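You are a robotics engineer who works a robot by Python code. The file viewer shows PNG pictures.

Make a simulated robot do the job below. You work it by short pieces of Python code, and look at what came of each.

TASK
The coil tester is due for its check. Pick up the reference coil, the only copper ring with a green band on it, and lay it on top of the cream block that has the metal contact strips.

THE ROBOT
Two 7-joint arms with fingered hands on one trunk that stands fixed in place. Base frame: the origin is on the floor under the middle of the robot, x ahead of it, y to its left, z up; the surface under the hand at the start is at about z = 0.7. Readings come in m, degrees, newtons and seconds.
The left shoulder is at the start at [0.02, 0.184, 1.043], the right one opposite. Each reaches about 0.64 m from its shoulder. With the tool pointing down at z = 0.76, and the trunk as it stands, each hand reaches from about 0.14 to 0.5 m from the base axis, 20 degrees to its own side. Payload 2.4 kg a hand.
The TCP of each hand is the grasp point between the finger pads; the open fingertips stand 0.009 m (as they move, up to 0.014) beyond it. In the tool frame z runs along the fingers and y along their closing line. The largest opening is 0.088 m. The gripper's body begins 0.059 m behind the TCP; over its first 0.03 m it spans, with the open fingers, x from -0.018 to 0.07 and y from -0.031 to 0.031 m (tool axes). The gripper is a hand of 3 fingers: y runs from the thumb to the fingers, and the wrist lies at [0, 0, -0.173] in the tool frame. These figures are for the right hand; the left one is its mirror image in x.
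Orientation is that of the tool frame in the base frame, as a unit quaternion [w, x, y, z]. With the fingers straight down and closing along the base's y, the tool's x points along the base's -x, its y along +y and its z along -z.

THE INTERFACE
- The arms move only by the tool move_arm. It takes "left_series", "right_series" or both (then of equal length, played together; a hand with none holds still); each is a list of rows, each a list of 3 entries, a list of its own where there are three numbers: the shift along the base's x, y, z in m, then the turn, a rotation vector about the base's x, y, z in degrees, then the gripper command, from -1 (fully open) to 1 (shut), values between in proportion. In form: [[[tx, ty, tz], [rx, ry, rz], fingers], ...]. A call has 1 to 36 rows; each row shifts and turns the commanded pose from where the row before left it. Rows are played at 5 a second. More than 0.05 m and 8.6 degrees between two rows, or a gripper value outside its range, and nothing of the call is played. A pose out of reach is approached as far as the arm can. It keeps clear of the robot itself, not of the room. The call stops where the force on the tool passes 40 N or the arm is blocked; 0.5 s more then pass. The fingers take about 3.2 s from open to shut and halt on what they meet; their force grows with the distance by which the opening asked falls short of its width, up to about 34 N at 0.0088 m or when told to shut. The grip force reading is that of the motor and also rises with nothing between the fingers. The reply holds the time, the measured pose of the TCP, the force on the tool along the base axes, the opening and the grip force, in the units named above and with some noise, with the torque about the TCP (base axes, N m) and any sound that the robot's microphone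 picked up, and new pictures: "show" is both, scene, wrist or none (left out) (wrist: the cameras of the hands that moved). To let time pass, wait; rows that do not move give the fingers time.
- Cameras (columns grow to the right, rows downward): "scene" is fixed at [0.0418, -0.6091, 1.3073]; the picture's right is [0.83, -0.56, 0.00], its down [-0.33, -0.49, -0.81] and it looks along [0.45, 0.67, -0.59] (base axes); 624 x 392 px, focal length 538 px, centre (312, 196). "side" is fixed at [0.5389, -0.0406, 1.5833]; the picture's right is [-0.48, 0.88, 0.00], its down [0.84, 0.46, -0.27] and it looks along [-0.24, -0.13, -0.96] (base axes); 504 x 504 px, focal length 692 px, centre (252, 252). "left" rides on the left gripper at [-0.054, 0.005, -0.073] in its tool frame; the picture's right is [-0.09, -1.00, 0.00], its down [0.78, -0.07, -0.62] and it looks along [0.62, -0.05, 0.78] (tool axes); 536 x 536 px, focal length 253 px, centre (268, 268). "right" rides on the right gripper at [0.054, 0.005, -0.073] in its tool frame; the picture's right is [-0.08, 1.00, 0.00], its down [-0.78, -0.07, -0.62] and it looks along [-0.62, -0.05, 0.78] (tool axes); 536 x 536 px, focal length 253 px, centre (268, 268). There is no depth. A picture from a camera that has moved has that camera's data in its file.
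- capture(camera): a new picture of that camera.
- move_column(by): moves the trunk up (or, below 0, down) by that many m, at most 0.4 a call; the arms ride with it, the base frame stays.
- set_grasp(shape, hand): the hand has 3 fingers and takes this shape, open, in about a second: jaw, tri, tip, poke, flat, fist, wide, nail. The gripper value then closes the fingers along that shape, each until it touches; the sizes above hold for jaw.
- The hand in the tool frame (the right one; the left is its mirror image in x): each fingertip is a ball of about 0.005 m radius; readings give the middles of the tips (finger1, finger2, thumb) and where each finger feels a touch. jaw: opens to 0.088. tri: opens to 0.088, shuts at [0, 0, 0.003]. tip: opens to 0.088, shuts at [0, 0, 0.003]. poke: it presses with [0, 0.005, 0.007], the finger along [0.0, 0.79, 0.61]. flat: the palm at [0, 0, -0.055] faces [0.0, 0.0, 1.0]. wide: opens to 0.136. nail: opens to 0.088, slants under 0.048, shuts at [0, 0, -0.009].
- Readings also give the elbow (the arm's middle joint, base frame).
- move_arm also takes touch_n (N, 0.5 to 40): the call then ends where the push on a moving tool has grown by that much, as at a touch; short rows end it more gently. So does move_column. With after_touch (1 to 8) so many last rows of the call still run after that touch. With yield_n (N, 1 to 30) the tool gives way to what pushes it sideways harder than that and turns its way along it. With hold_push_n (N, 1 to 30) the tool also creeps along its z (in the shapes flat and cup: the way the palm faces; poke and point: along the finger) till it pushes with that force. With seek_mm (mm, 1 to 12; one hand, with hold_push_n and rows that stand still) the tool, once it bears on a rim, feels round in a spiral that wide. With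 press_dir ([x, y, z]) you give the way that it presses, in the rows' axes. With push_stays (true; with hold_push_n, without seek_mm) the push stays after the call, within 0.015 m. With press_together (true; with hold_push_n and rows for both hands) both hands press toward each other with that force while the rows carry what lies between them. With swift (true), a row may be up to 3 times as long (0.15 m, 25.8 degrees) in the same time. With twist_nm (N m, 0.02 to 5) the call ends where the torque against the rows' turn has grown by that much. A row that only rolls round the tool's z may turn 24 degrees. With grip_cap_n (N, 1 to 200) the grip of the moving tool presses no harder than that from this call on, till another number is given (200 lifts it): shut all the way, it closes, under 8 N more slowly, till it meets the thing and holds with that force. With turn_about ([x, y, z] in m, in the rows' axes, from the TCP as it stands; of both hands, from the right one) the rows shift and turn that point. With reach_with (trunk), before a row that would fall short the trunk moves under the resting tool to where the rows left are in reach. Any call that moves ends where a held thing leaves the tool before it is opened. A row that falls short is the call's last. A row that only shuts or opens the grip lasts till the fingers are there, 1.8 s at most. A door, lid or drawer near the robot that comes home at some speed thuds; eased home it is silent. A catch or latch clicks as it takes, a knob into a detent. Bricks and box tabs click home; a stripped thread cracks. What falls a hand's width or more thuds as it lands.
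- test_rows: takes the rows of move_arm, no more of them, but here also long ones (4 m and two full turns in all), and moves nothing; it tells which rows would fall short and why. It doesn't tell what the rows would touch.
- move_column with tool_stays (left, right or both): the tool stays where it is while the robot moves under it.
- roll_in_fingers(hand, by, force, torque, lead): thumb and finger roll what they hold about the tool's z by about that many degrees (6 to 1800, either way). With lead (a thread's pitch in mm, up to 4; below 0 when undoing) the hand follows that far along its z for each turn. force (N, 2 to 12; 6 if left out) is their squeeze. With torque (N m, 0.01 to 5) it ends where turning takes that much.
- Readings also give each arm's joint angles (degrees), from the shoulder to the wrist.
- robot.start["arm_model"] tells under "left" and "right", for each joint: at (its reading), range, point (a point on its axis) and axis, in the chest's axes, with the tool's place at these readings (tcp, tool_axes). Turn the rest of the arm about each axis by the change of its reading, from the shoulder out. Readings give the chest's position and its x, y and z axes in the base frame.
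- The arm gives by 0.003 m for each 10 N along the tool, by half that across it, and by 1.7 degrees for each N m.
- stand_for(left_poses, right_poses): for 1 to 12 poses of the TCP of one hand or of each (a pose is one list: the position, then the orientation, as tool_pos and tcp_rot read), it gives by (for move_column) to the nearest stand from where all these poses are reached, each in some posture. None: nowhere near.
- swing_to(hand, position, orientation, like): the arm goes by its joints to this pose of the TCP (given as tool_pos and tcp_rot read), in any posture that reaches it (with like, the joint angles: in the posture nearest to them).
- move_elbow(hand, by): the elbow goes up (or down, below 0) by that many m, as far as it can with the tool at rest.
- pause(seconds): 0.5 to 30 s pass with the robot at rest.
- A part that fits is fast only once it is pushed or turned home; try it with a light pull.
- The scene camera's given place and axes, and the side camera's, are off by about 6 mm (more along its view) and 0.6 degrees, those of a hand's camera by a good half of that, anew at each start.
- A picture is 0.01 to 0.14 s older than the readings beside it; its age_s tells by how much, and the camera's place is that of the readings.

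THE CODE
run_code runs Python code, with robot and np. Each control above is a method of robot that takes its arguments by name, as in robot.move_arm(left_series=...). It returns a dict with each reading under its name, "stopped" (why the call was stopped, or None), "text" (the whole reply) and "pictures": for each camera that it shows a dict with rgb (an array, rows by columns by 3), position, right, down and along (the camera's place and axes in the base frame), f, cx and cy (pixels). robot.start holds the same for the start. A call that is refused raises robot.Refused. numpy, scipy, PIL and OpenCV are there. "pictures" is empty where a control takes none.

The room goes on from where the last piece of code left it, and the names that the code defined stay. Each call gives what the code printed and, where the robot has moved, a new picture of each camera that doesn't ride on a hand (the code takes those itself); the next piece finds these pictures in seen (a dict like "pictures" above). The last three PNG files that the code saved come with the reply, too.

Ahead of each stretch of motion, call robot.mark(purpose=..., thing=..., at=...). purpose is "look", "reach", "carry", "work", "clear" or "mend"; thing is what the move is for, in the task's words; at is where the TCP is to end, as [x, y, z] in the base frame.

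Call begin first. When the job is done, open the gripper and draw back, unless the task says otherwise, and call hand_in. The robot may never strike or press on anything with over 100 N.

Request:
begin()

```text
The code runs in /workdir/runs/start0.
t: 0.0
left_tool_pos: [0.2747, 0.0245, 0.9197]
left_tcp_rot: [0.0, 0.0, 1.0, 0.0]
left_force: [0.4, -1.1, -0.4]
left_torque: [0.0, -0.02, 0.01]
left_opening: 0.088
left_gripper_force: 0.0
left_shape: jaw
left_fingertips: [[-0.0086, 0.0491, 0.0032], [0.0075, 0.0491, 0.0038], [0.0002, -0.0508, 0.0024]]
left_joint angles: [123.5, 16.2, 65.4, 111.0, 117.0, 67.5, -7.7]
left_elbow: [0.2213, 0.2284, 1.166]
right_tool_pos: [0.3437, -0.261, 0.9489]
right_tcp_rot: [0.0, 0.001, 1.0, 0.0]
right_force: [1.4, 0.2, 0.4]
right_torque: [0.01, 0.02, 0.01]
right_opening: 0.088
right_gripper_force: 0.1
right_shape: jaw
right_fingertips: [[0.008, 0.0486, 0.0036], [-0.0081, 0.0486, 0.0046], [0.0005, -0.0502, 0.0034]]
right_joint angles: [151.7, 18.2, -0.8, 97.9, -19.3, -54.0, -87.9]
right_elbow: [0.1514, -0.2585, 1.2311]
trunk travel left (down, up): [-0.256, 0.574]
chest position: [0.0011, -0.0005, 1.0455]
chest axes: [[1.0, 0.0, -0.0003], [0.0, 1.0, 0.0001], [0.0003, -0.0001, 1.0]]
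at 0 s; pictures: scene, side
```

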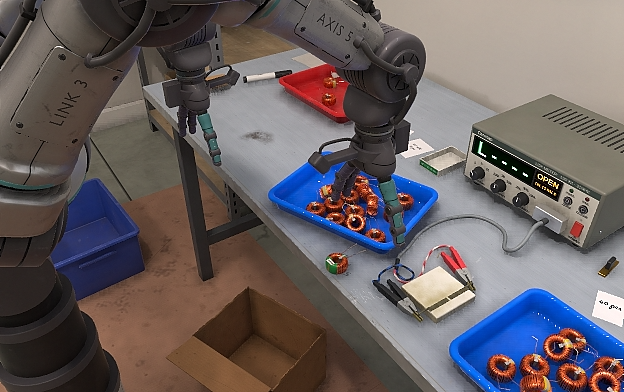

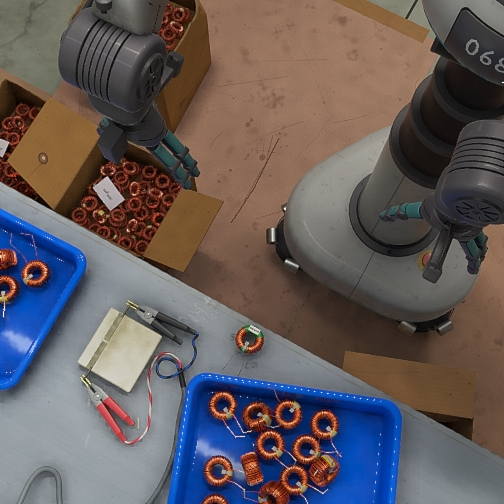

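```python
from PIL import Image
print(robot.start.keys())
P=robot.start['pictures']
for k,v in P.items(): print(k,{a:b for a,b in v.items() if a!='rgb'})
def crop(p,box,s,name):
    im=Image.fromarray(np.asarray(p['rgb']).astype('uint8')).crop(box)
    im=im.resize((im.width*s,im.height*s),Image.BICUBIC); im.save(name)
crop(P['scene'],(310,220,490,340),6,'a.png')
crop(P['side'],(60,280,280,440),5,'b.png')
r=robot.capture(camera='right')
print(r.keys())
Image.fromarray(r['pictures']['right']['rgb']).resize((1072,1072)).save('c.png')
R0=r['pictures']['right'];print({a:b for a,b in R0.items() if a!='rgb'})
```

```text
dict_keys(['stopped', 'text', 't', 'left_tool_pos', 'left_tcp_rot', 'left_force', 'left_torque', 'left_opening', 'left_gripper_force', 'left_shape', 'left_fingertips', 'left_joint angles', 'left_elbow', 'right_tool_pos', 'right_tcp_rot', 'right_force', 'right_torque', 'right_opening', 'right_gripper_force', 'right_shape', 'right_fingertips', 'right_joint angles', 'right_elbow', 'trunk travel left (down, up)', 'chest position', 'chest axes', 'pictures', 'arm_model'])
scene {'position': array([ 0.0418, -0.6091,  1.3073]), 'right': array([ 0.8318, -0.555 ,  0.    ]), 'down': array([-0.3277, -0.4911, -0.8071]), 'along': array([ 0.448 ,  0.6714, -0.5904]), 'f': 538.5, 'cx': 312.0, 'cy': 196.0, 'age_s': 0.038}
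right {'position': array([ 0.2905, -0.2567,  1.0223]), 'right': array([0.0848, 0.9964, 0.0014]), 'down': array([ 0.7816, -0.0674,  0.6201]), 'along': array([ 0.618 , -0.0515, -0.7845]), 'f': 252.9, 'cx': 268.0, 'cy': 268.0, 'age_s': 0.019}
left {'position': array([0.3277, 0.0291, 0.9918]), 'right': array([ 8.590e-02, -9.963e-01,  6.000e-04]), 'down': array([-0.7818, -0.067 ,  0.62  ]), 'along': array([-0.6176, -0.0538, -0.7847]), 'f': 252.9, 'cx': 268.0, 'cy': 268.0, 'age_s': 0.034}
side {'position': array([ 0.5389, -0.0406,  1.5833]), 'right': array([-0.4819,  0.8762,  0.    ]), 'down': array([ 0.843 ,  0.4636, -0.2728]), 'along': array([-0.239 , -0.1315, -0.9621]), 'f': 692.4, 'cx': 252.0, 'cy': 252.0, 'age_s': 0.047}
dict_keys(['stopped', 'text', 'taken', 'pictures'])
{'position': array([ 0.2905, -0.2567,  1.0223]), 'right': array([0.0848, 0.9964, 0.0014]), 'down': array([ 0.7816, -0.0674,  0.6201]), 'along': array([ 0.618 , -0.0515, -0.7845]), 'f': 252.9, 'cx': 268.0, 'cy': 268.0, 'age_s': 0.019}
at 0 s; pictures: a.png, b.png, c.png
```

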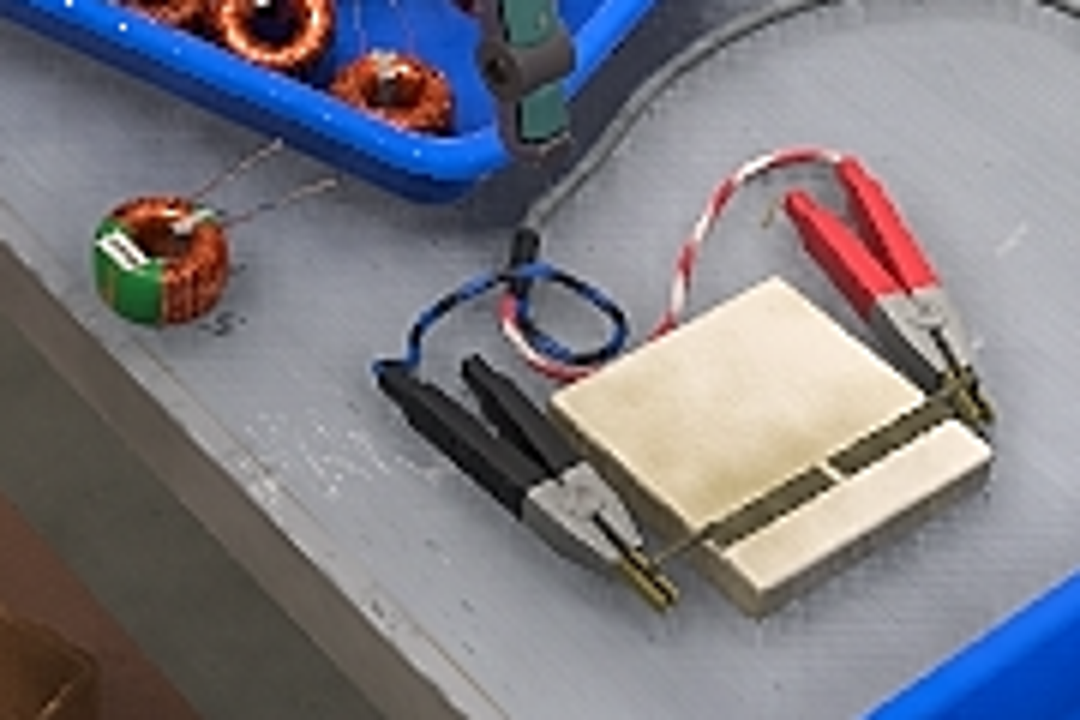

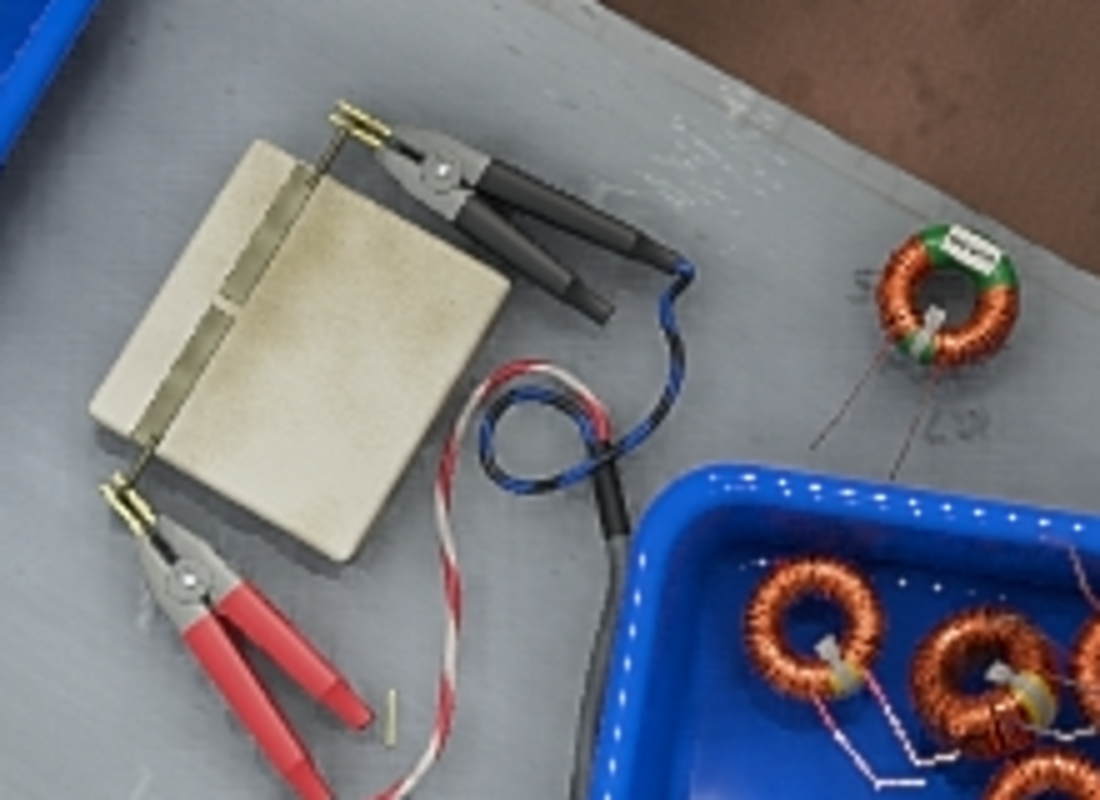

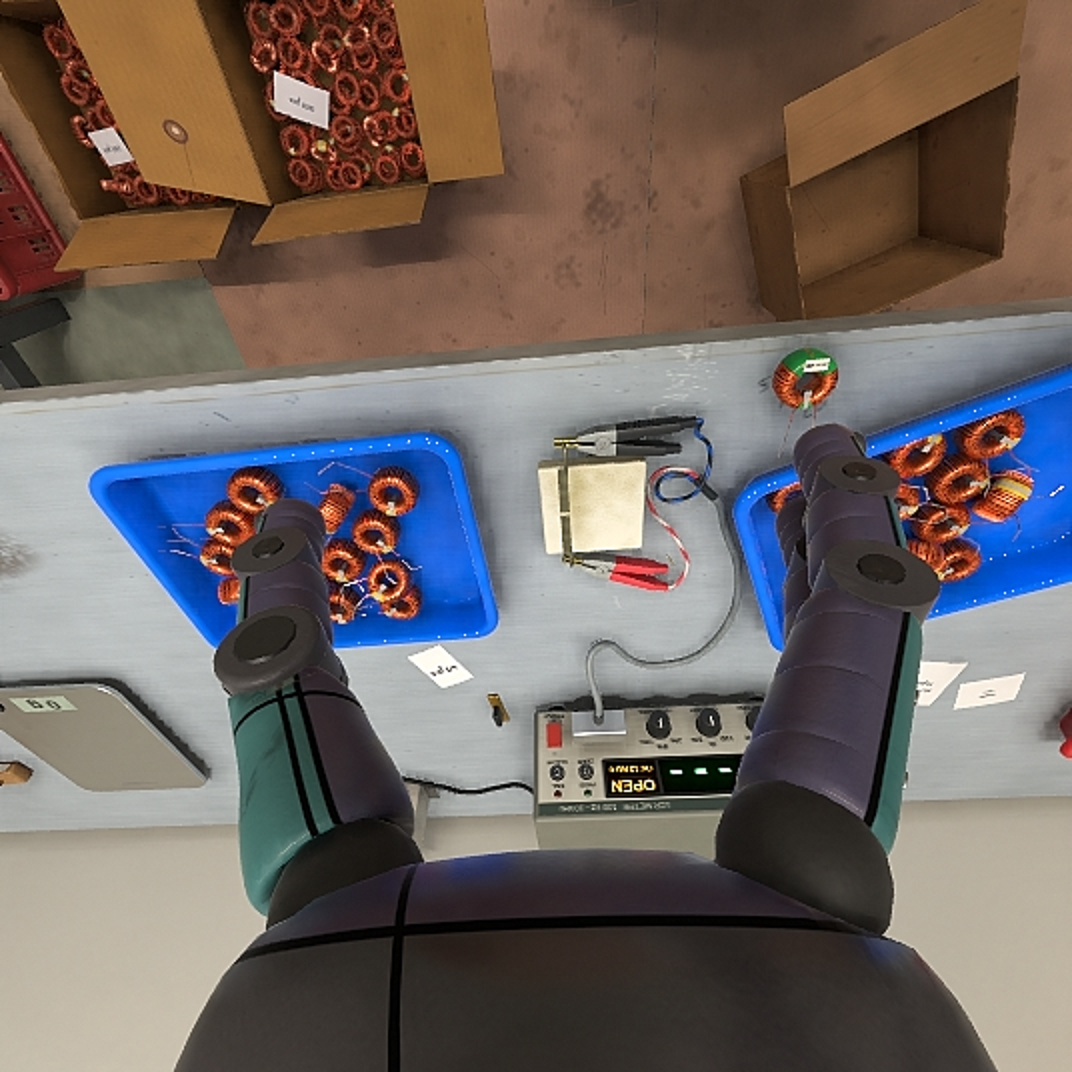

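```python
def ray(p,u,v):
    d=p['along']+p['right']*(u-p['cx'])/p['f']+p['down']*(v-p['cy'])/p['f']
    return np.array(p['position']),d/np.linalg.norm(d)
def tri(*obs):
    A=np.zeros((3,3));b=np.zeros(3);rs=[ray(*o) for o in obs]
    for o,d in rs:
        M=np.eye(3)-np.outer(d,d);A+=M;b+=M@o
    x=np.linalg.solve(A,b)
    return x.round(4),[round(np.linalg.norm(np.cross(x-o,d)),4) for o,d in rs]
def onz(p,u,v,z):
    o,d=ray(p,u,v);return (o+d*(z-o[2])/d[2]).round(4)
def proj(p,x):
    d=np.array(x)-p['position'];return np.array([p['cx']+p['f']*d@p['right']/(d@p['along']),p['cy']+p['f']*d@p['down']/(d@p['along'])])
S=lambda u,v:(P['scene'],310+u/6,220+v/6)
D=lambda u,v:(P['side'],60+u/5,280+v/5)
H=lambda u,v:(R0,u/2,v/2)
pts={'label':(S(122,250),D(972,250),H(817,365)),
'ringtop':(S(162,233),D(948,296),H(808,378)),
'b1':(S(552,397),D(511,283),H(646,461)),
'b2':(S(777,277),D(345,562),H(642,548)),
'b3':(S(992,453),D(90,408),H(548,555)),
'b4':(S(760,593),D(260,139),H(538,467)),
'gap':(S(830,472),D(226,306),H(565,513)),
'clipblk':(S(668,603),D(337,110),H(555,441)),
}
for k,v in pts.items(): print(k,tri(*v),tri(*v[:2]),tri(v[0],v[2]))
crop(R0,(370,160,440,240),12,'a.png')
crop(P['scene'],(315,235,375,285),16,'b.png')
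crop(P['side'],(215,315,275,385),14,'c.png')
```

```text
label (array([ 0.4116, -0.1044,  0.7246]), [np.float64(0.0026), np.float64(0.0025), np.float64(0.0047)]) (array([ 0.4123, -0.1065,  0.7228]), [np.float64(0.0003), np.float64(0.0003)]) (array([ 0.4196, -0.0918,  0.7076]), [np.float64(0.0025), np.float64(0.0025)])
ringtop (array([ 0.4234, -0.1045,  0.7216]), [np.float64(0.0023), np.float64(0.0028), np.float64(0.0051)]) (array([ 0.4253, -0.1063,  0.722 ]), [np.float64(0.0002), np.float64(0.0002)]) (array([ 0.4238, -0.1018,  0.7192]), [np.float64(0.0037), np.float64(0.0037)])
b1 (array([ 0.4745, -0.2014,  0.7159]), [np.float64(0.0031), np.float64(0.0034), np.float64(0.0063)]) (array([ 0.475 , -0.2048,  0.7165]), [np.float64(0.0001), np.float64(0.0001)]) (array([ 0.4861, -0.1922,  0.6977]), [np.float64(0.0024), np.float64(0.0024)])
b2 (array([ 0.5534, -0.2012,  0.7155]), [np.float64(0.0029), np.float64(0.0041), np.float64(0.0068)]) (array([ 0.5536, -0.2049,  0.7165]), [np.float64(0.0003), np.float64(0.0003)]) (array([ 0.5708, -0.1902,  0.6945]), [np.float64(0.0012), np.float64(0.0012)])
b3 (array([ 0.553 , -0.2761,  0.7156]), [np.float64(0.0031), np.float64(0.0046), np.float64(0.0072)]) (array([ 0.5522, -0.2802,  0.7174]), [np.float64(0.0001), np.float64(0.0001)]) (array([ 0.5679, -0.2697,  0.6981]), [np.float64(0.0007), np.float64(0.0007)])
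b4 (array([ 0.4742, -0.2764,  0.7133]), [np.float64(0.0027), np.float64(0.0039), np.float64(0.0062)]) (array([ 0.474 , -0.2799,  0.7156]), [np.float64(0.0001), np.float64(0.0001)]) (array([ 0.4828, -0.2714,  0.7   ]), [np.float64(0.0022), np.float64(0.0022)])
gap (array([ 0.5141, -0.2598,  0.7161]), [np.float64(0.0023), np.float64(0.0046), np.float64(0.0067)]) (array([ 0.514 , -0.2635,  0.7184]), [np.float64(0.0006), np.float64(0.0006)]) (array([ 0.5249, -0.2535,  0.7012]), [np.float64(0.0019), np.float64(0.0019)])
clipblk (array([ 0.4575, -0.2638,  0.7088]), [np.float64(0.0026), np.float64(0.0045), np.float64(0.0068)]) (array([ 0.4574, -0.2676,  0.7109]), [np.float64(0.0003), np.float64(0.0003)]) (array([ 0.4659, -0.2578,  0.6942]), [np.float64(0.0024), np.float64(0.0024)])
at 0 s; pictures: a.png, b.png, c.png
```

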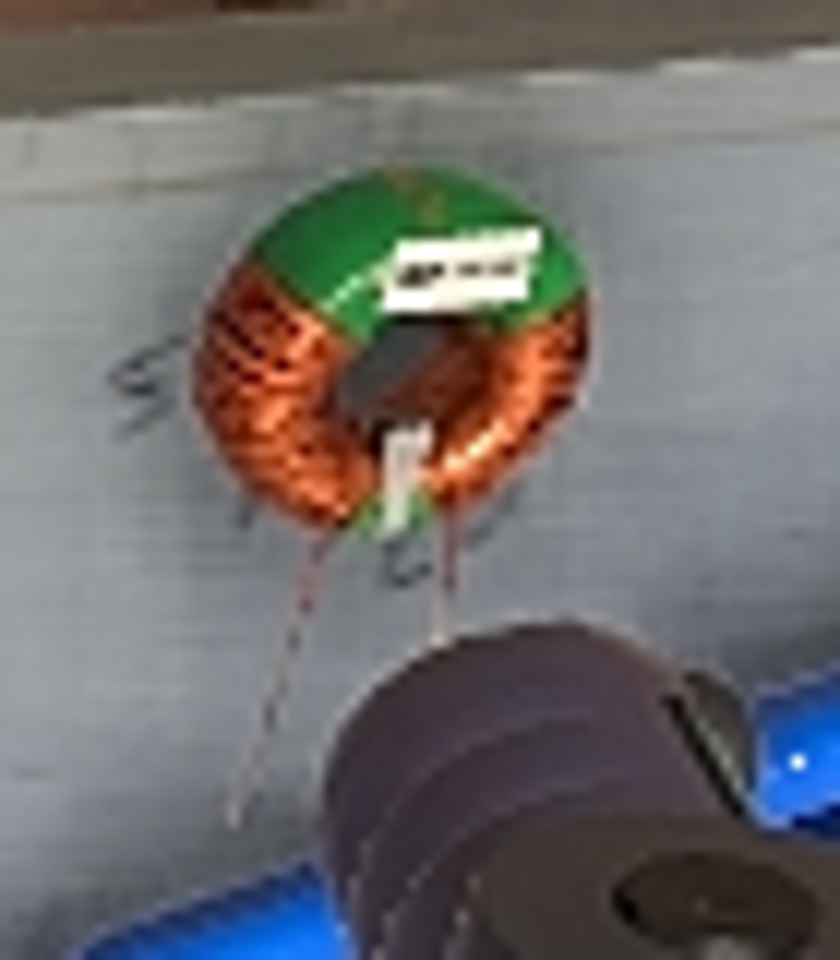

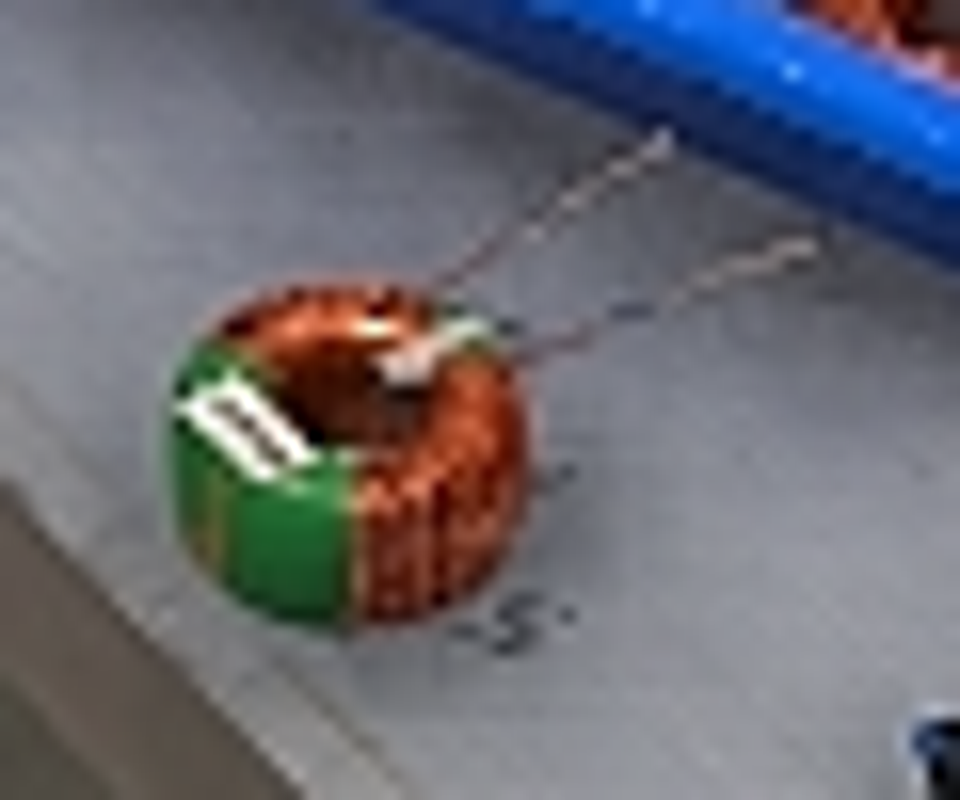

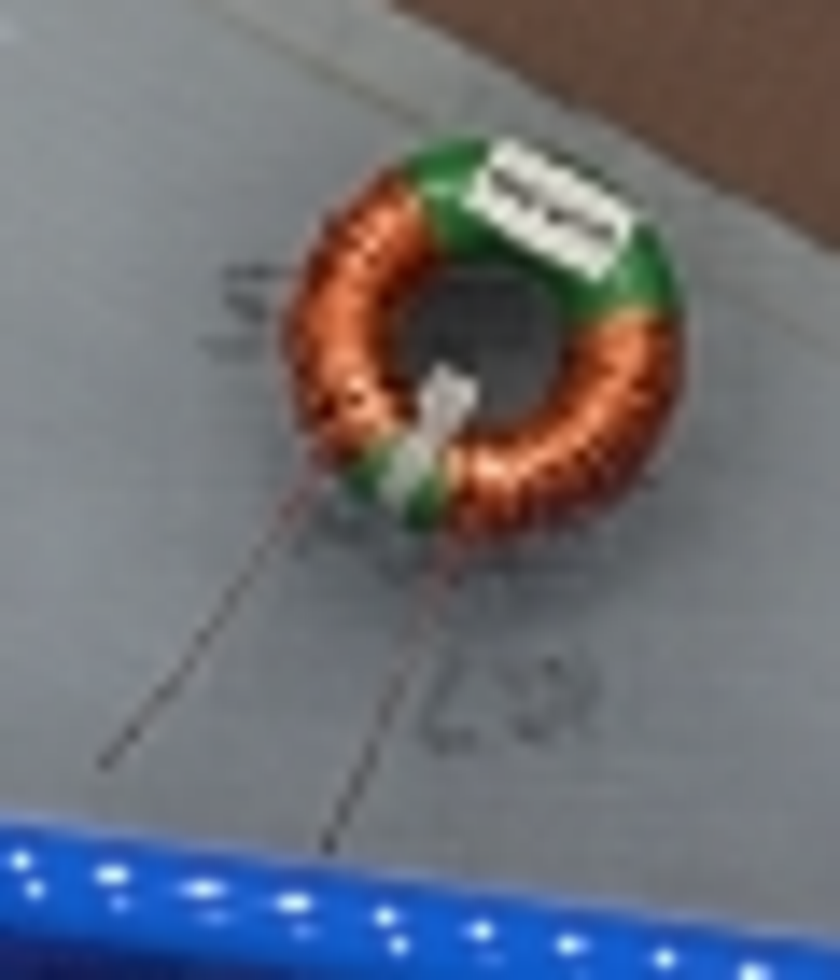

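```python
from scipy.spatial.transform import Rotation as Ro
Rdown=Ro.from_quat([0,1,0,0])
def ori(tilt,yaw=0): return Ro.from_euler('z',yaw,degrees=True)*Ro.from_euler('y',-tilt,degrees=True)*Rdown
def q(R):
    x=R.as_quat();return [float(x[3]),float(x[0]),float(x[1]),float(x[2])]
print(ori(25).as_matrix().round(2))
print(robot.start['arm_model']['right'])
p0=np.array(robot.start['right_tool_pos'])
for t in (0,10,15,20,25,30):
    r=robot.stand_for(right_poses=[[0.424,-0.105,0.712]+q(ori(t)),[0.51,-0.236,0.727]+q(ori(t)),[0.51,-0.236,0.78]+q(ori(t))])
    print(t,r['text'])
    rows=[[list(np.array([0.41,-0.105,0.78])-p0),[0,-t,0],-0.4],[[0.014,0,-0.068],[0,0,0],-0.4],[[0,0,0.06],[0,0,0],-0.4],[[0.086,-0.131,0],[0,0,0],-0.4],[[0,0,-0.047],[0,0,0],-0.4]]
    print('   ',robot.test_rows(right_series=rows)['text'])
```

```text
[[-0.91  0.    0.42]
 [ 0.    1.    0.  ]
 [-0.42  0.   -0.91]]
{'at': [151.7, 18.18, -0.83, 97.86, -19.33, -53.99, -87.94], 'range': [[-66.0, 170.0], [-23.0, 147.0], [-147.0, 147.0], [2.0, 144.0], [-164.0, 164.0], [-115.0, 115.0], [-172.0, 172.0]], 'point': [[0.0197, -0.1231, -0.0028], [0.0197, -0.1843, -0.0028], [0.052, -0.2066, 0.0573], [0.1504, -0.2592, 0.1849], [0.2224, -0.2653, 0.1633], [0.3438, -0.261, 0.0751], [0.3438, -0.261, 0.0201]], 'axis': [[0.0, -1.0, 0.0001], [0.8806, 0.0, -0.4738], [0.4502, -0.3119, 0.8367], [0.1606, 0.95, 0.2678], [0.8086, 0.0289, -0.5877], [0.0358, -0.9994, 0.0], [0.0003, 0.0, -1.0]], 'slides': [False, False, False, False, False, False, False], 'tcp': [0.3438, -0.261, -0.098], 'tool_axes': [[-1.0, 0.0001, -0.0003], [0.0001, 1.0, 0.0], [0.0003, 0.0, -1.0]]}
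0 by: None
    right hand would fall short: row 4, 5 (row 4: the arm is stretched; short by 0.068 m and 0.0 degrees; no clear posture reaches the last pose from here; with reach_with the robot looks for a place from which the rows are in reach)
right fingertips at the last pose, as now bent (base frame): [[0.502, -0.187, 0.721], [0.518, -0.187, 0.721], [0.51, -0.286, 0.722]]
10 by: None
    right hand would fall short: row 4, 5 (row 4: the arm is stretched; short by 0.017 m and 0.0 degrees; the last pose is in reach with the trunk moved by -0.15 m; with reach_with the robot looks for a place from which the rows are in reach)
right fingertips at the last pose, as now bent (base frame): [[0.503, -0.187, 0.72], [0.519, -0.187, 0.723], [0.511, -0.286, 0.722]]
15 by: None
    right hand would fall short: row 5 (row 5: the arm is stretched; short by 0.031 m and 0.0 degrees; the last pose is in reach with the trunk moved by -0.05 m; with reach_with the robot looks for a place from which the rows are in reach)
right fingertips at the last pose, as now bent (base frame): [[0.504, -0.187, 0.719], [0.519, -0.187, 0.723], [0.511, -0.286, 0.722]]
20 by: -0.1
    every row is in reach
right fingertips at the last pose, as now bent (base frame): [[0.504, -0.187, 0.719], [0.519, -0.187, 0.724], [0.511, -0.286, 0.722]]
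25 by: -0.1
    every row is in reach
right fingertips at the last pose, as now bent (base frame): [[0.505, -0.187, 0.718], [0.519, -0.187, 0.725], [0.512, -0.286, 0.722]]
30 by: -0.1
    every row is in reach
right fingertips at the last pose, as now bent (base frame): [[0.505, -0.187, 0.718], [0.519, -0.187, 0.726], [0.512, -0.286, 0.722]]
at 0 s; pictures: scene, side
```

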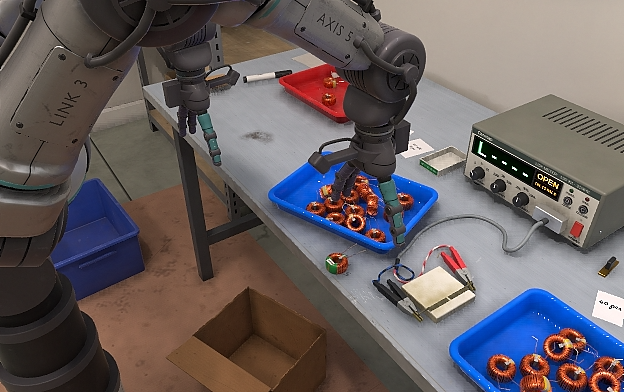

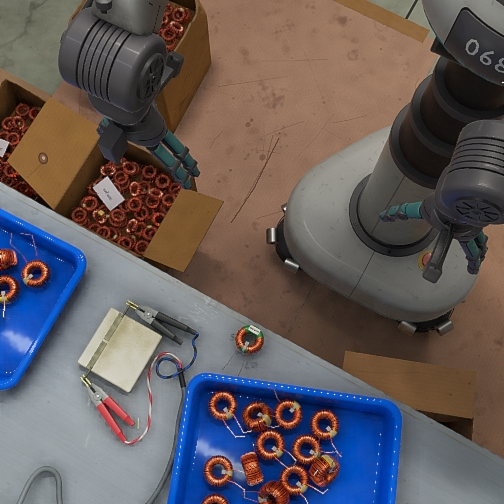

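```python
T=22
Rg=ori(T); zt=Rg.as_matrix()[:,2]
def ease(n):
    s=np.linspace(0,1,n+1);return s*s*(3-2*s)
def bez(pts,s):
    pts=[np.array(p,float) for p in pts]
    while len(pts)>1: pts=[a*(1-s)+b*s for a,b in zip(pts[:-1],pts[1:])]
    return pts[0]
def path(pts,n,rot=(0,0,0),g0=-1,g1=None):
    g1=g0 if g1 is None else g1
    s=ease(n);ps=[bez(pts,a) for a in s]
    return [[(ps[i+1]-ps[i]).tolist(),(np.array(rot)*(s[i+1]-s[i])).tolist(),float(g0+(g1-g0)*s[i+1])] for i in range(n)]
print('tray rim',[onz(P['side'],u,v,0.73) for u,v in((205,373),(250,377),(290,382))])
G=np.array([0.424,-0.105,0.713]);pre=G-0.055*zt
rows=path([p0,[0.37,-0.125,0.86],pre],13,(0,-T,0),-1,-0.4)
print(robot.test_rows(right_series=rows)['text'])
robot.mark(purpose='reach',thing='reference coil',at=G.tolist())
r=robot.move_arm(right_series=rows,show='wrist');cmd=pre.copy()
print(r['text'])
R1=robot.capture(camera='right')['pictures']['right']
Image.fromarray(R1['rgb']).resize((1072,1072),Image.BICUBIC).save('c.png')
```

```text
tray rim [array([ 0.4891, -0.1335,  0.73  ]), array([ 0.4668, -0.0831,  0.73  ]), array([ 0.4487, -0.0375,  0.73  ])]
every row is in reach
right fingertips at the last pose, as now bent (base frame): [[0.398, -0.056, 0.757], [0.413, -0.056, 0.763], [0.405, -0.155, 0.761]]
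t: 3.1
left_tool_pos: [0.275, 0.0245, 0.9197]
left_tcp_rot: [0.0, 0.0, 1.0, 0.0]
left_force: [-0.1, -0.1, -0.4]
left_torque: [0.0, -0.01, -0.02]
left_opening: 0.088
left_gripper_force: 0.1
left_shape: jaw
left_fingertips: [[-0.0086, 0.0491, 0.0032], [0.0075, 0.0491, 0.0038], [0.0002, -0.0508, 0.0024]]
left_joint angles: [123.4, 16.1, 65.4, 110.9, 117.0, 67.5, -7.8]
left_elbow: [0.2213, 0.2284, 1.166]
right_tool_pos: [0.4033, -0.106, 0.7646]
right_tcp_rot: [0.189, 0.001, 0.982, -0.001]
right_force: [1.1, -0.1, 0.0]
right_torque: [-0.03, -0.03, -0.03]
right_opening: 0.0606
right_gripper_force: 0.1
right_shape: jaw
right_fingertips: [[0.0076, 0.0367, 0.0023], [-0.0077, 0.0358, 0.0028], [-0.0002, -0.0374, 0.0043]]
right_joint angles: [116.2, -17.7, 1.1, 94.8, -12.1, 0.5, -60.1]
right_elbow: [0.2393, -0.1109, 1.1215]
right joints allow a turn about the tool's z of: [350.0, -260.0]
trunk travel left (down, up): [-0.256, 0.574]
chest position: [0.0011, -0.0004, 1.0455]
chest axes: [[1.0, 0.0, -0.0003], [0.0, 1.0, 0.0], [0.0003, 0.0, 1.0]]
at 3 s; pictures: scene, side, c.png
```

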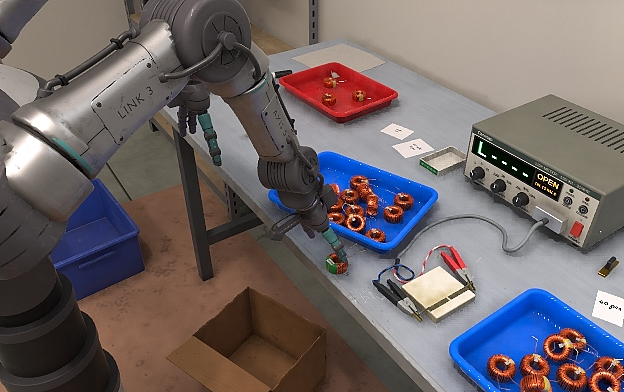

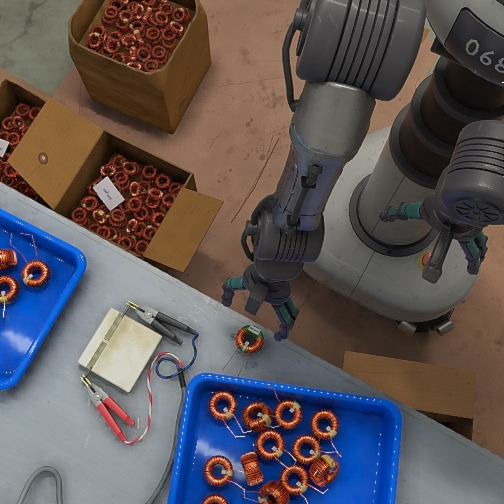

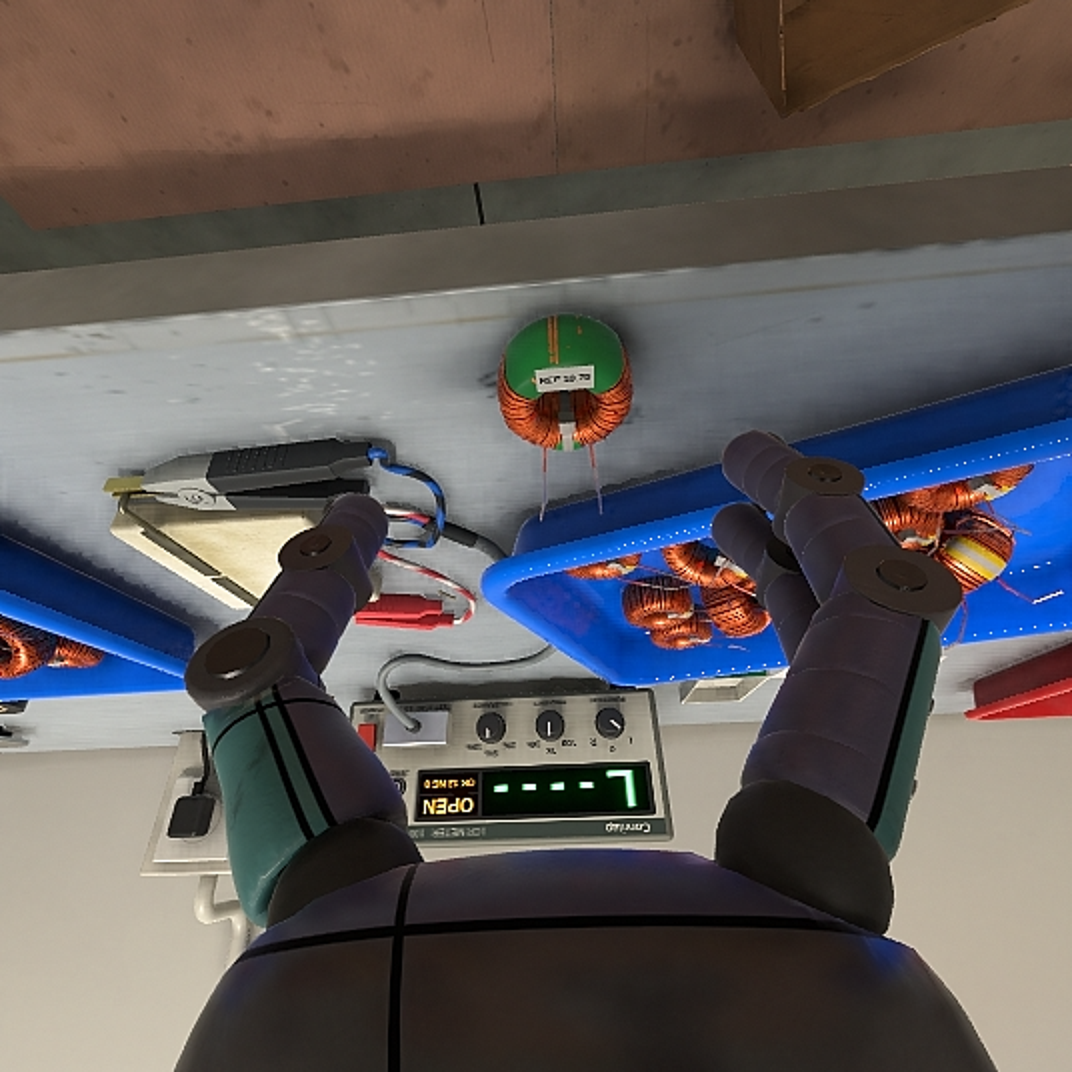

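```python
H1=lambda u,v:(R1,u/2,v/2)
print(tri(H1(564,378),*pts['label']), tri(H1(564,378),pts['label'][2]))
r1=r
def rot_of(r):
    w,x,y,z=r['right_tcp_rot'];return Ro.from_quat([x,y,z,w])
def tips(r): return np.array(r['right_tool_pos'])+rot_of(r).apply(r['right_fingertips'])
from PIL import ImageDraw
def cropm(p,box,s,name,X=()):
    im=Image.fromarray(np.asarray(p['rgb']).astype('uint8')).crop(box)
    im=im.resize((im.width*s,im.height*s),Image.BICUBIC); d=ImageDraw.Draw(im)
    for x,rad in X:
        u,v=(proj(p,x)-box[:2])*s; rr=rad*p['f']/((x-p['position'])@p['along'])*s
        d.ellipse([u-rr,v-rr,u+rr,v+rr],outline='yellow')
    im.save(name)
X=[(t,0.0055) for t in tips(r1)]
S1=seen['scene'];D1=seen['side']
cropm(S1,(300,200,370,285),12,'a.png',X)
cropm(D1,(210,265,310,365),10,'b.png',X)
cropm(R1,(150,140,420,300),4,'c.png',X)
print(tips(r1))
```

```text
(array([ 0.4124, -0.1014,  0.7215]), [np.float64(0.0049), np.float64(0.0032), np.float64(0.0053), np.float64(0.0034)]) (array([ 0.4127, -0.0967,  0.72  ]), [np.float64(0.0003), np.float64(0.0003)])
[[ 0.3971826  -0.06929348  0.75958514]
 [ 0.41157304 -0.07021891  0.76480135]
 [ 0.40499418 -0.14341024  0.76074074]]
at 3 s; pictures: a.png, b.png, c.png
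```

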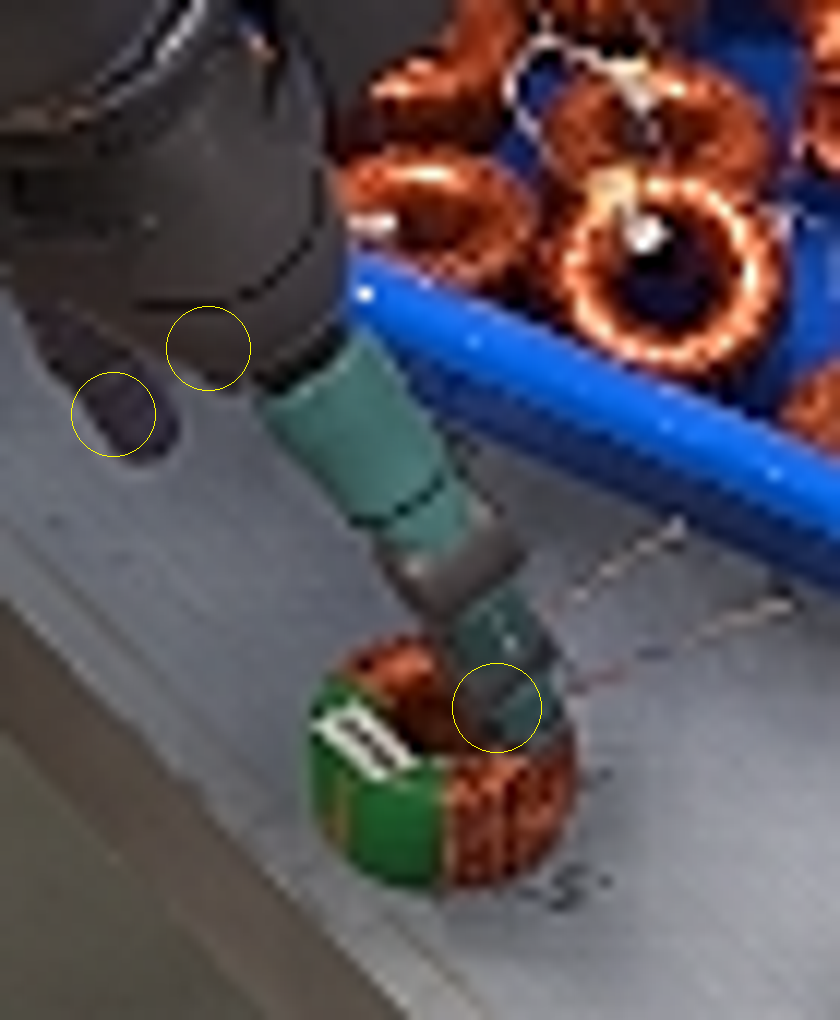

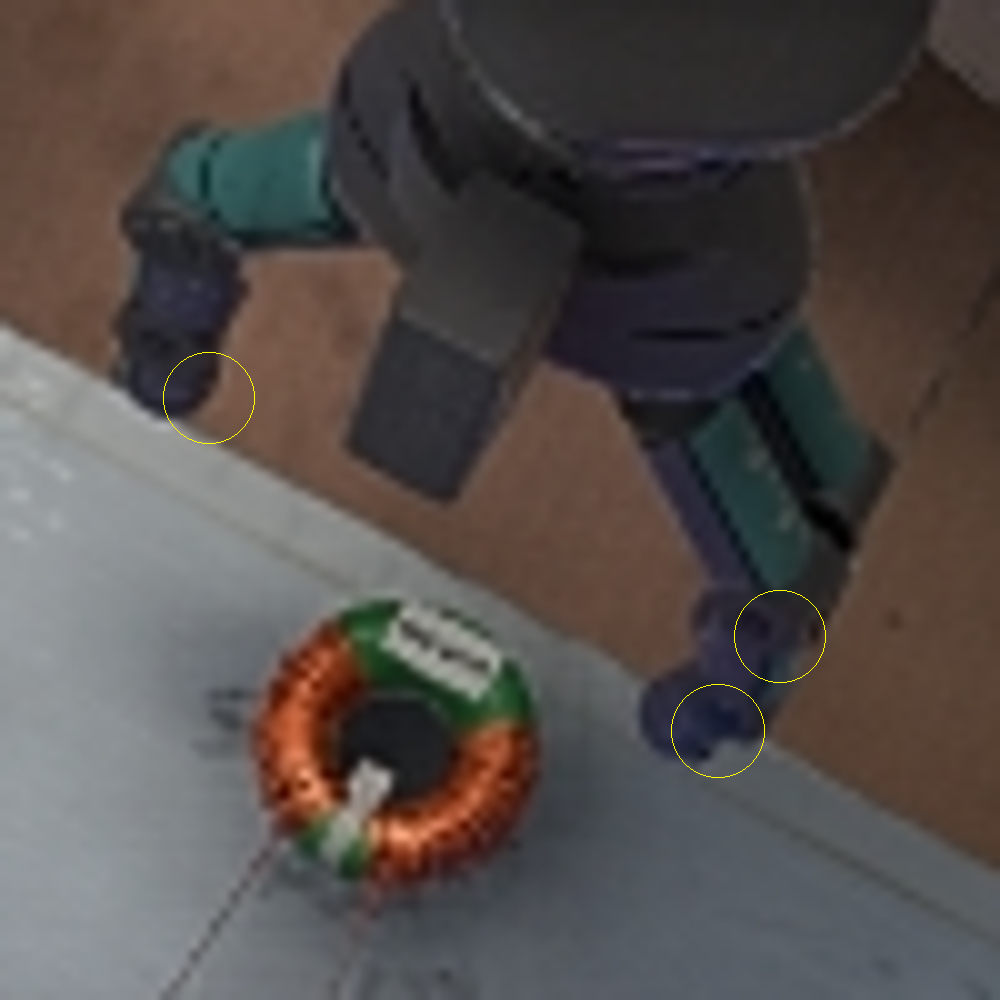

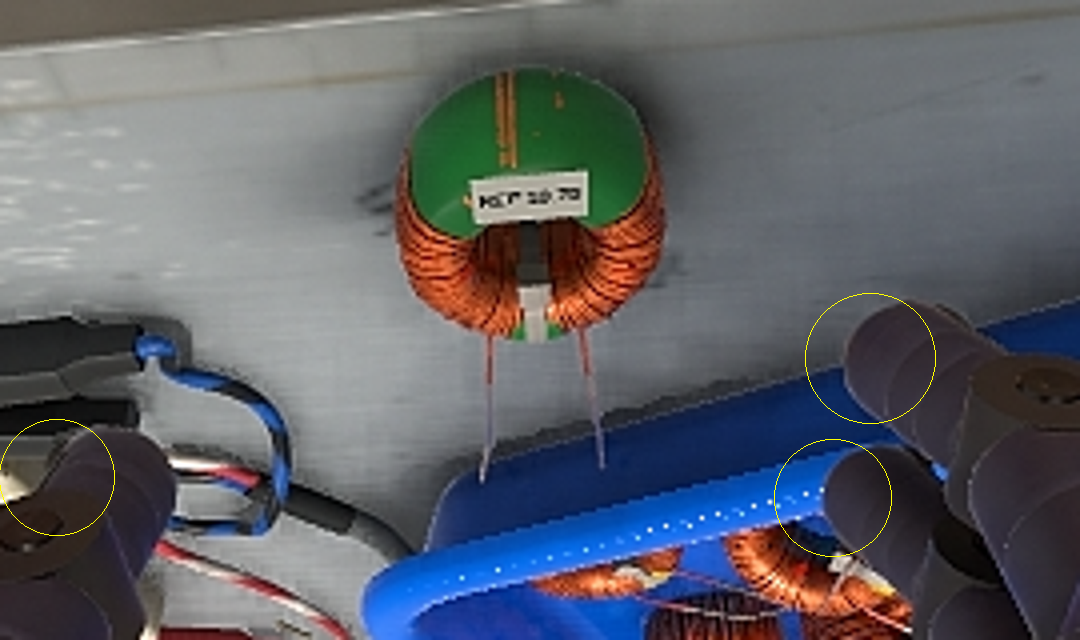

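```python
from scipy.optimize import least_squares
def cr(p,x0,y0,s): return lambda u,v:(p,x0+u/s,y0+v/s)
Sa=cr(P['scene'],300,200,12);Da=cr(P['side'],210,265,10);Ha=cr(R1,150,140,4)
Sb=cr(P['scene'],315,235,16);Db=cr(P['side'],215,315,14);Hb=cr(R0,370,160,12)
tp=tips(r1)
known=[(tp[0],Sa(140,425),1),(tp[2],Sa(522,718),1),(tp[2],Da(172,378),1),(tp[0],Da(738,622),1),(tp[1],Da(682,716),1),(tp[2],Ha(118,485),3),(tp[0],Ha(906,362),3),(tp[1],Ha(880,500),3)]
ob={k:list(v) for k,v in pts.items() if k!='ringtop'}
ob['label']=[Sb(249,428),Db(552,209),Hb(461,271),Ha(530,197)]
ob['leadA']=[Sb(668,138),Ha(603,466)]
ob['leadB']=[Sb(815,243),Db(103,768),Ha(483,482),Hb(232,825)]
ob['gap'].append(H1(217,577))
ob['mark']=[Sb(520,625),Db(243,305),Hb(145,385),Ha(376,205)]
ob['ringtop']=[Sb(350,385),Db(484,337)]
names=list(ob)
def cid(p): return 0 if p['f']>500 and p['f']<600 else (1 if p['f']>600 else 2)
def fix(p,c):
    e=c[6*cid(p):6*cid(p)+6];M=np.array([p['right'],p['down'],p['along']]).T
    M2=M@Ro.from_rotvec(e[3:]).as_matrix()
    return dict(p,position=p['position']+M@e[:3],right=M2[:,0],down=M2[:,1],along=M2[:,2])
sg=np.array(([.004,.004,.008]+[.007]*3)*2+[.0025,.0025,.004]+[.004]*3)
def res(x):
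    c=x[:18];o=list(c/sg)
    for X,(p,u,v),s in known:o+=list((proj(fix(p,c),X)-[u,v])/s)
    for i,k in enumerate(names):
        for p,u,v in ob[k]:o+=list((proj(fix(p,c),x[18+3*i:21+3*i])-[u,v])/(1.0 if cid(p)==2 else 0.5))
    return np.array(o)
x0=np.r_[np.zeros(18),np.concatenate([tri(*ob[k])[0] for k in names])]
sol=least_squares(res,x0);C=sol.x[:18];cov=np.sqrt(np.diag(np.linalg.inv(sol.jac.T@sol.jac)))
print(sol.cost,C.round(4))
W={k:sol.x[18+3*i:21+3*i] for i,k in enumerate(names)}
for i,k in enumerate(names):print(k,W[k].round(4),cov[18+3*i:21+3*i].round(4))
```

```text
7.586344997338071 [-0.0012  0.0002  0.      0.0014 -0.0026  0.0023  0.0011  0.0005 -0.0011
 -0.002   0.0041 -0.0054 -0.0045 -0.0002 -0.0025 -0.0021 -0.0027  0.0007]
label [ 0.4118 -0.1011  0.72  ] [0.0007 0.0006 0.001 ]
b1 [ 0.4748 -0.1996  0.7129] [0.0009 0.0009 0.0014]
b2 [ 0.554  -0.1995  0.7128] [0.0011 0.001  0.0016]
b3 [ 0.5529 -0.2751  0.7134] [0.0013 0.0011 0.0017]
b4 [ 0.4741 -0.2751  0.7115] [0.0011 0.001  0.0016]
gap [ 0.5145 -0.2583  0.7141] [0.001  0.001  0.0013]
clipblk [ 0.4574 -0.2626  0.7068] [0.001  0.001  0.0015]
leadA [ 0.4719 -0.0907  0.7213] [0.0015 0.0009 0.0014]
leadB [ 0.4746 -0.1116  0.7212] [0.0008 0.0007 0.001 ]
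mark [ 0.43   -0.1229  0.7001] [0.0008 0.0006 0.0011]
ringtop [ 0.4245 -0.1009  0.719 ] [0.0008 0.0008 0.0014]
at 3 s; pictures: none, as the robot has not moved
```

```python
G=np.array([0.4235,-0.1005,0.7135])
robot.mark(purpose='reach',thing='reference coil',at=G.tolist())
rows=path([cmd,G-0.02*zt,G],7,g0=-0.4)
r=robot.move_arm(right_series=rows,touch_n=6,show='wrist');cmd=G.copy()
def brief(r): print(r['stopped'],{k[6:]:v for k,v in r.items() if k.startswith('right')},r['t'],r['chest position'])
brief(r)
R2=robot.capture(camera='right')['pictures']['right']
cropm(R2,(130,140,420,340),4,'c.png')
cropm(robot.capture(camera='side')['pictures']['side'],(205,285,305,385),10,'b.png')
```

```text
None {'tool_pos': [0.4234, -0.1015, 0.7141], 'tcp_rot': [0.189, 0.001, 0.982, -0.001], 'force': [0.6, -0.2, -0.1], 'torque': [0.0, -0.02, 0.0], 'opening': 0.0606, 'gripper_force': 0.1, 'shape': 'jaw', 'fingertips': [[0.0076, 0.0367, 0.0023], [-0.0077, 0.0358, 0.0028], [-0.0002, -0.0374, 0.0043]], 'joint angles': [102.1, -18.0, -2.7, 78.8, -12.2, -2.0, -59.5], 'elbow': [0.2481, -0.1082, 1.0649], "joints allow a turn about the tool's z of": [320.0, -170.0]} 6.3 [0.0011, -0.0004, 1.0455]
at 6 s; pictures: scene, side, c.png, b.png
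```

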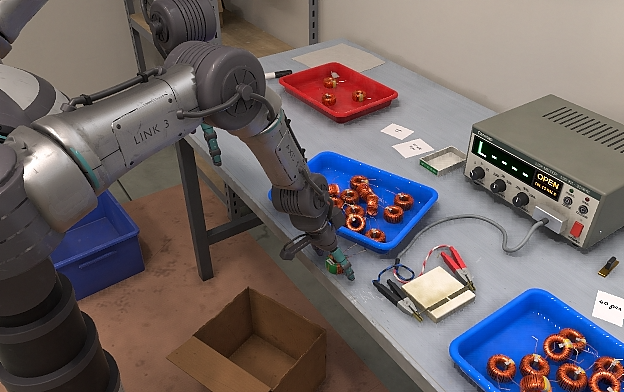

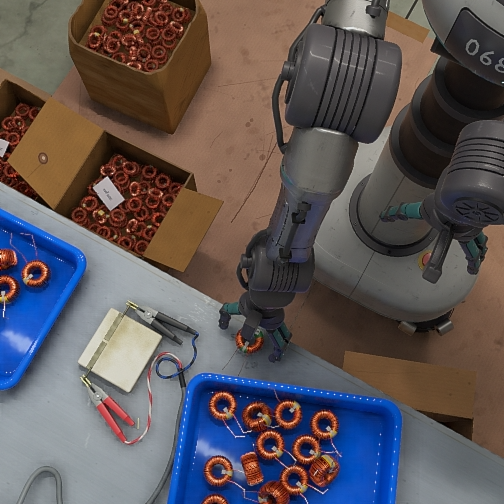

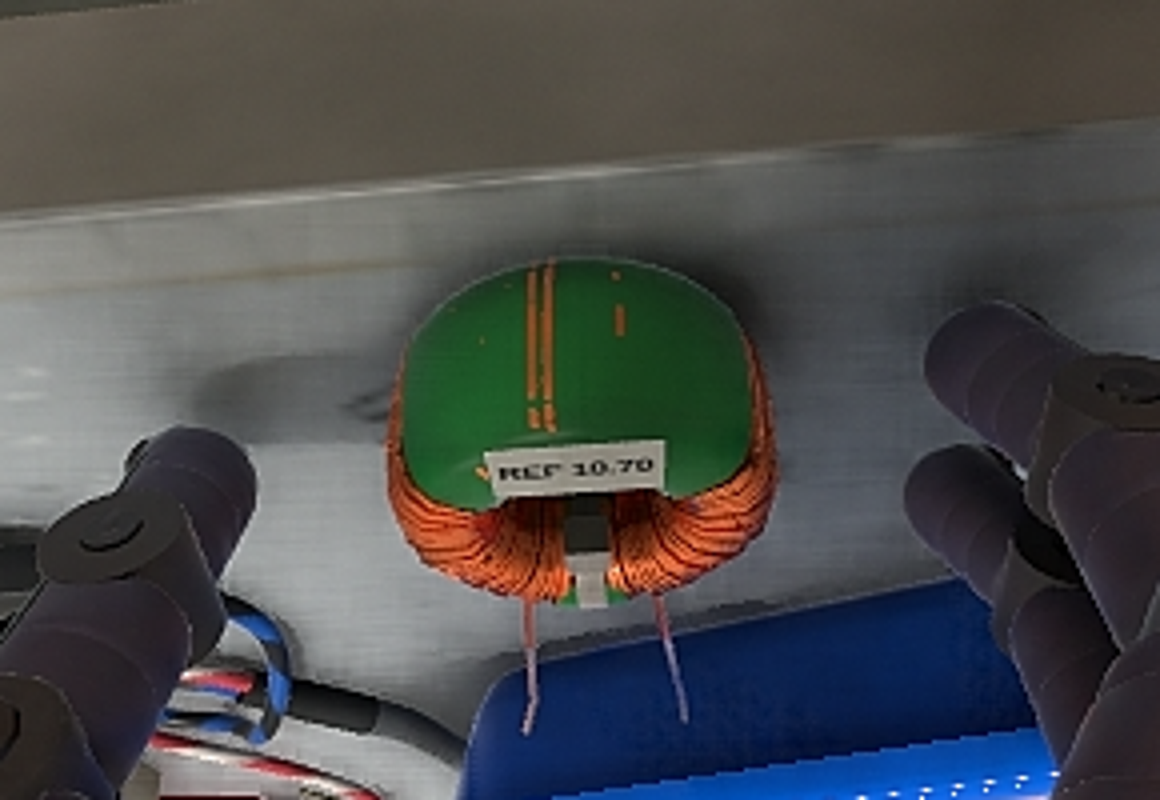

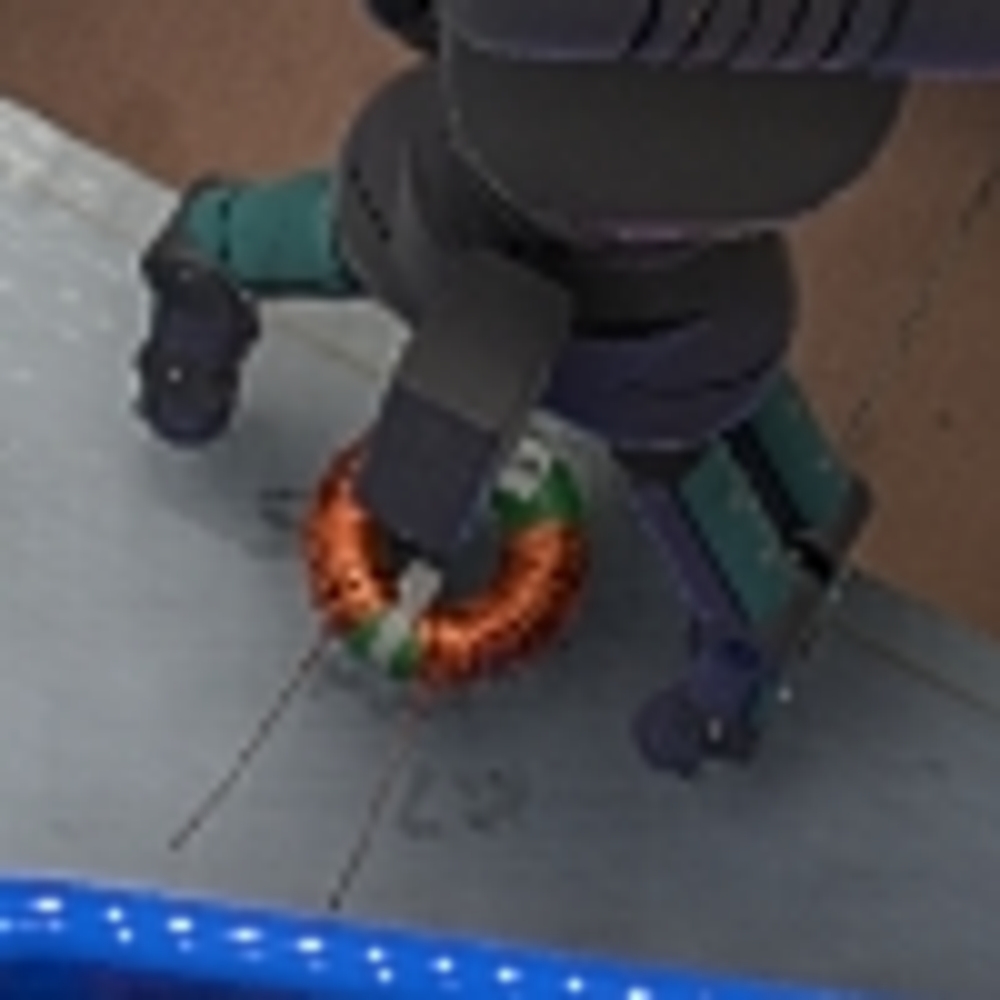

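```python
Z=[0,0,0]
r=robot.move_arm(right_series=[[Z,Z,1],[Z,Z,1]],grip_cap_n=12,show='wrist')
brief(r)
R3=robot.capture(camera='right')['pictures']['right']
cropm(R3,(130,140,420,340),4,'c.png')
cropm(robot.capture(camera='side')['pictures']['side'],(205,285,305,385),10,'b.png')
```

```text
None {'tool_pos': [0.4235, -0.1015, 0.714], 'tcp_rot': [0.189, 0.001, 0.982, -0.001], 'force': [-0.5, 0.0, -0.1], 'mean force': [0.03, 0.24, 0.09], 'torque': [0.01, 0.01, -0.02], 'opening': 0.0301, 'gripper_force': 11.8, 'shape': 'jaw', 'fingertips': [[0.0081, 0.0168, 0.0028], [-0.0076, 0.0178, 0.0031], [-0.0001, -0.0241, 0.0026]], 'touch': [[0.0071, 0.0152, 0.0037], [-0.0067, 0.0151, 0.0035], [-0.0005, -0.0209, 0.003]], 'joint angles': [102.0, -18.0, -2.7, 78.8, -12.2, -2.1, -59.5], 'elbow': [0.2481, -0.1082, 1.0649], "joints allow a turn about the tool's z of": [320.0, -170.0]} 8.5 [0.0011, -0.0004, 1.0455]
at 9 s; pictures: scene, side, c.png, b.png
```

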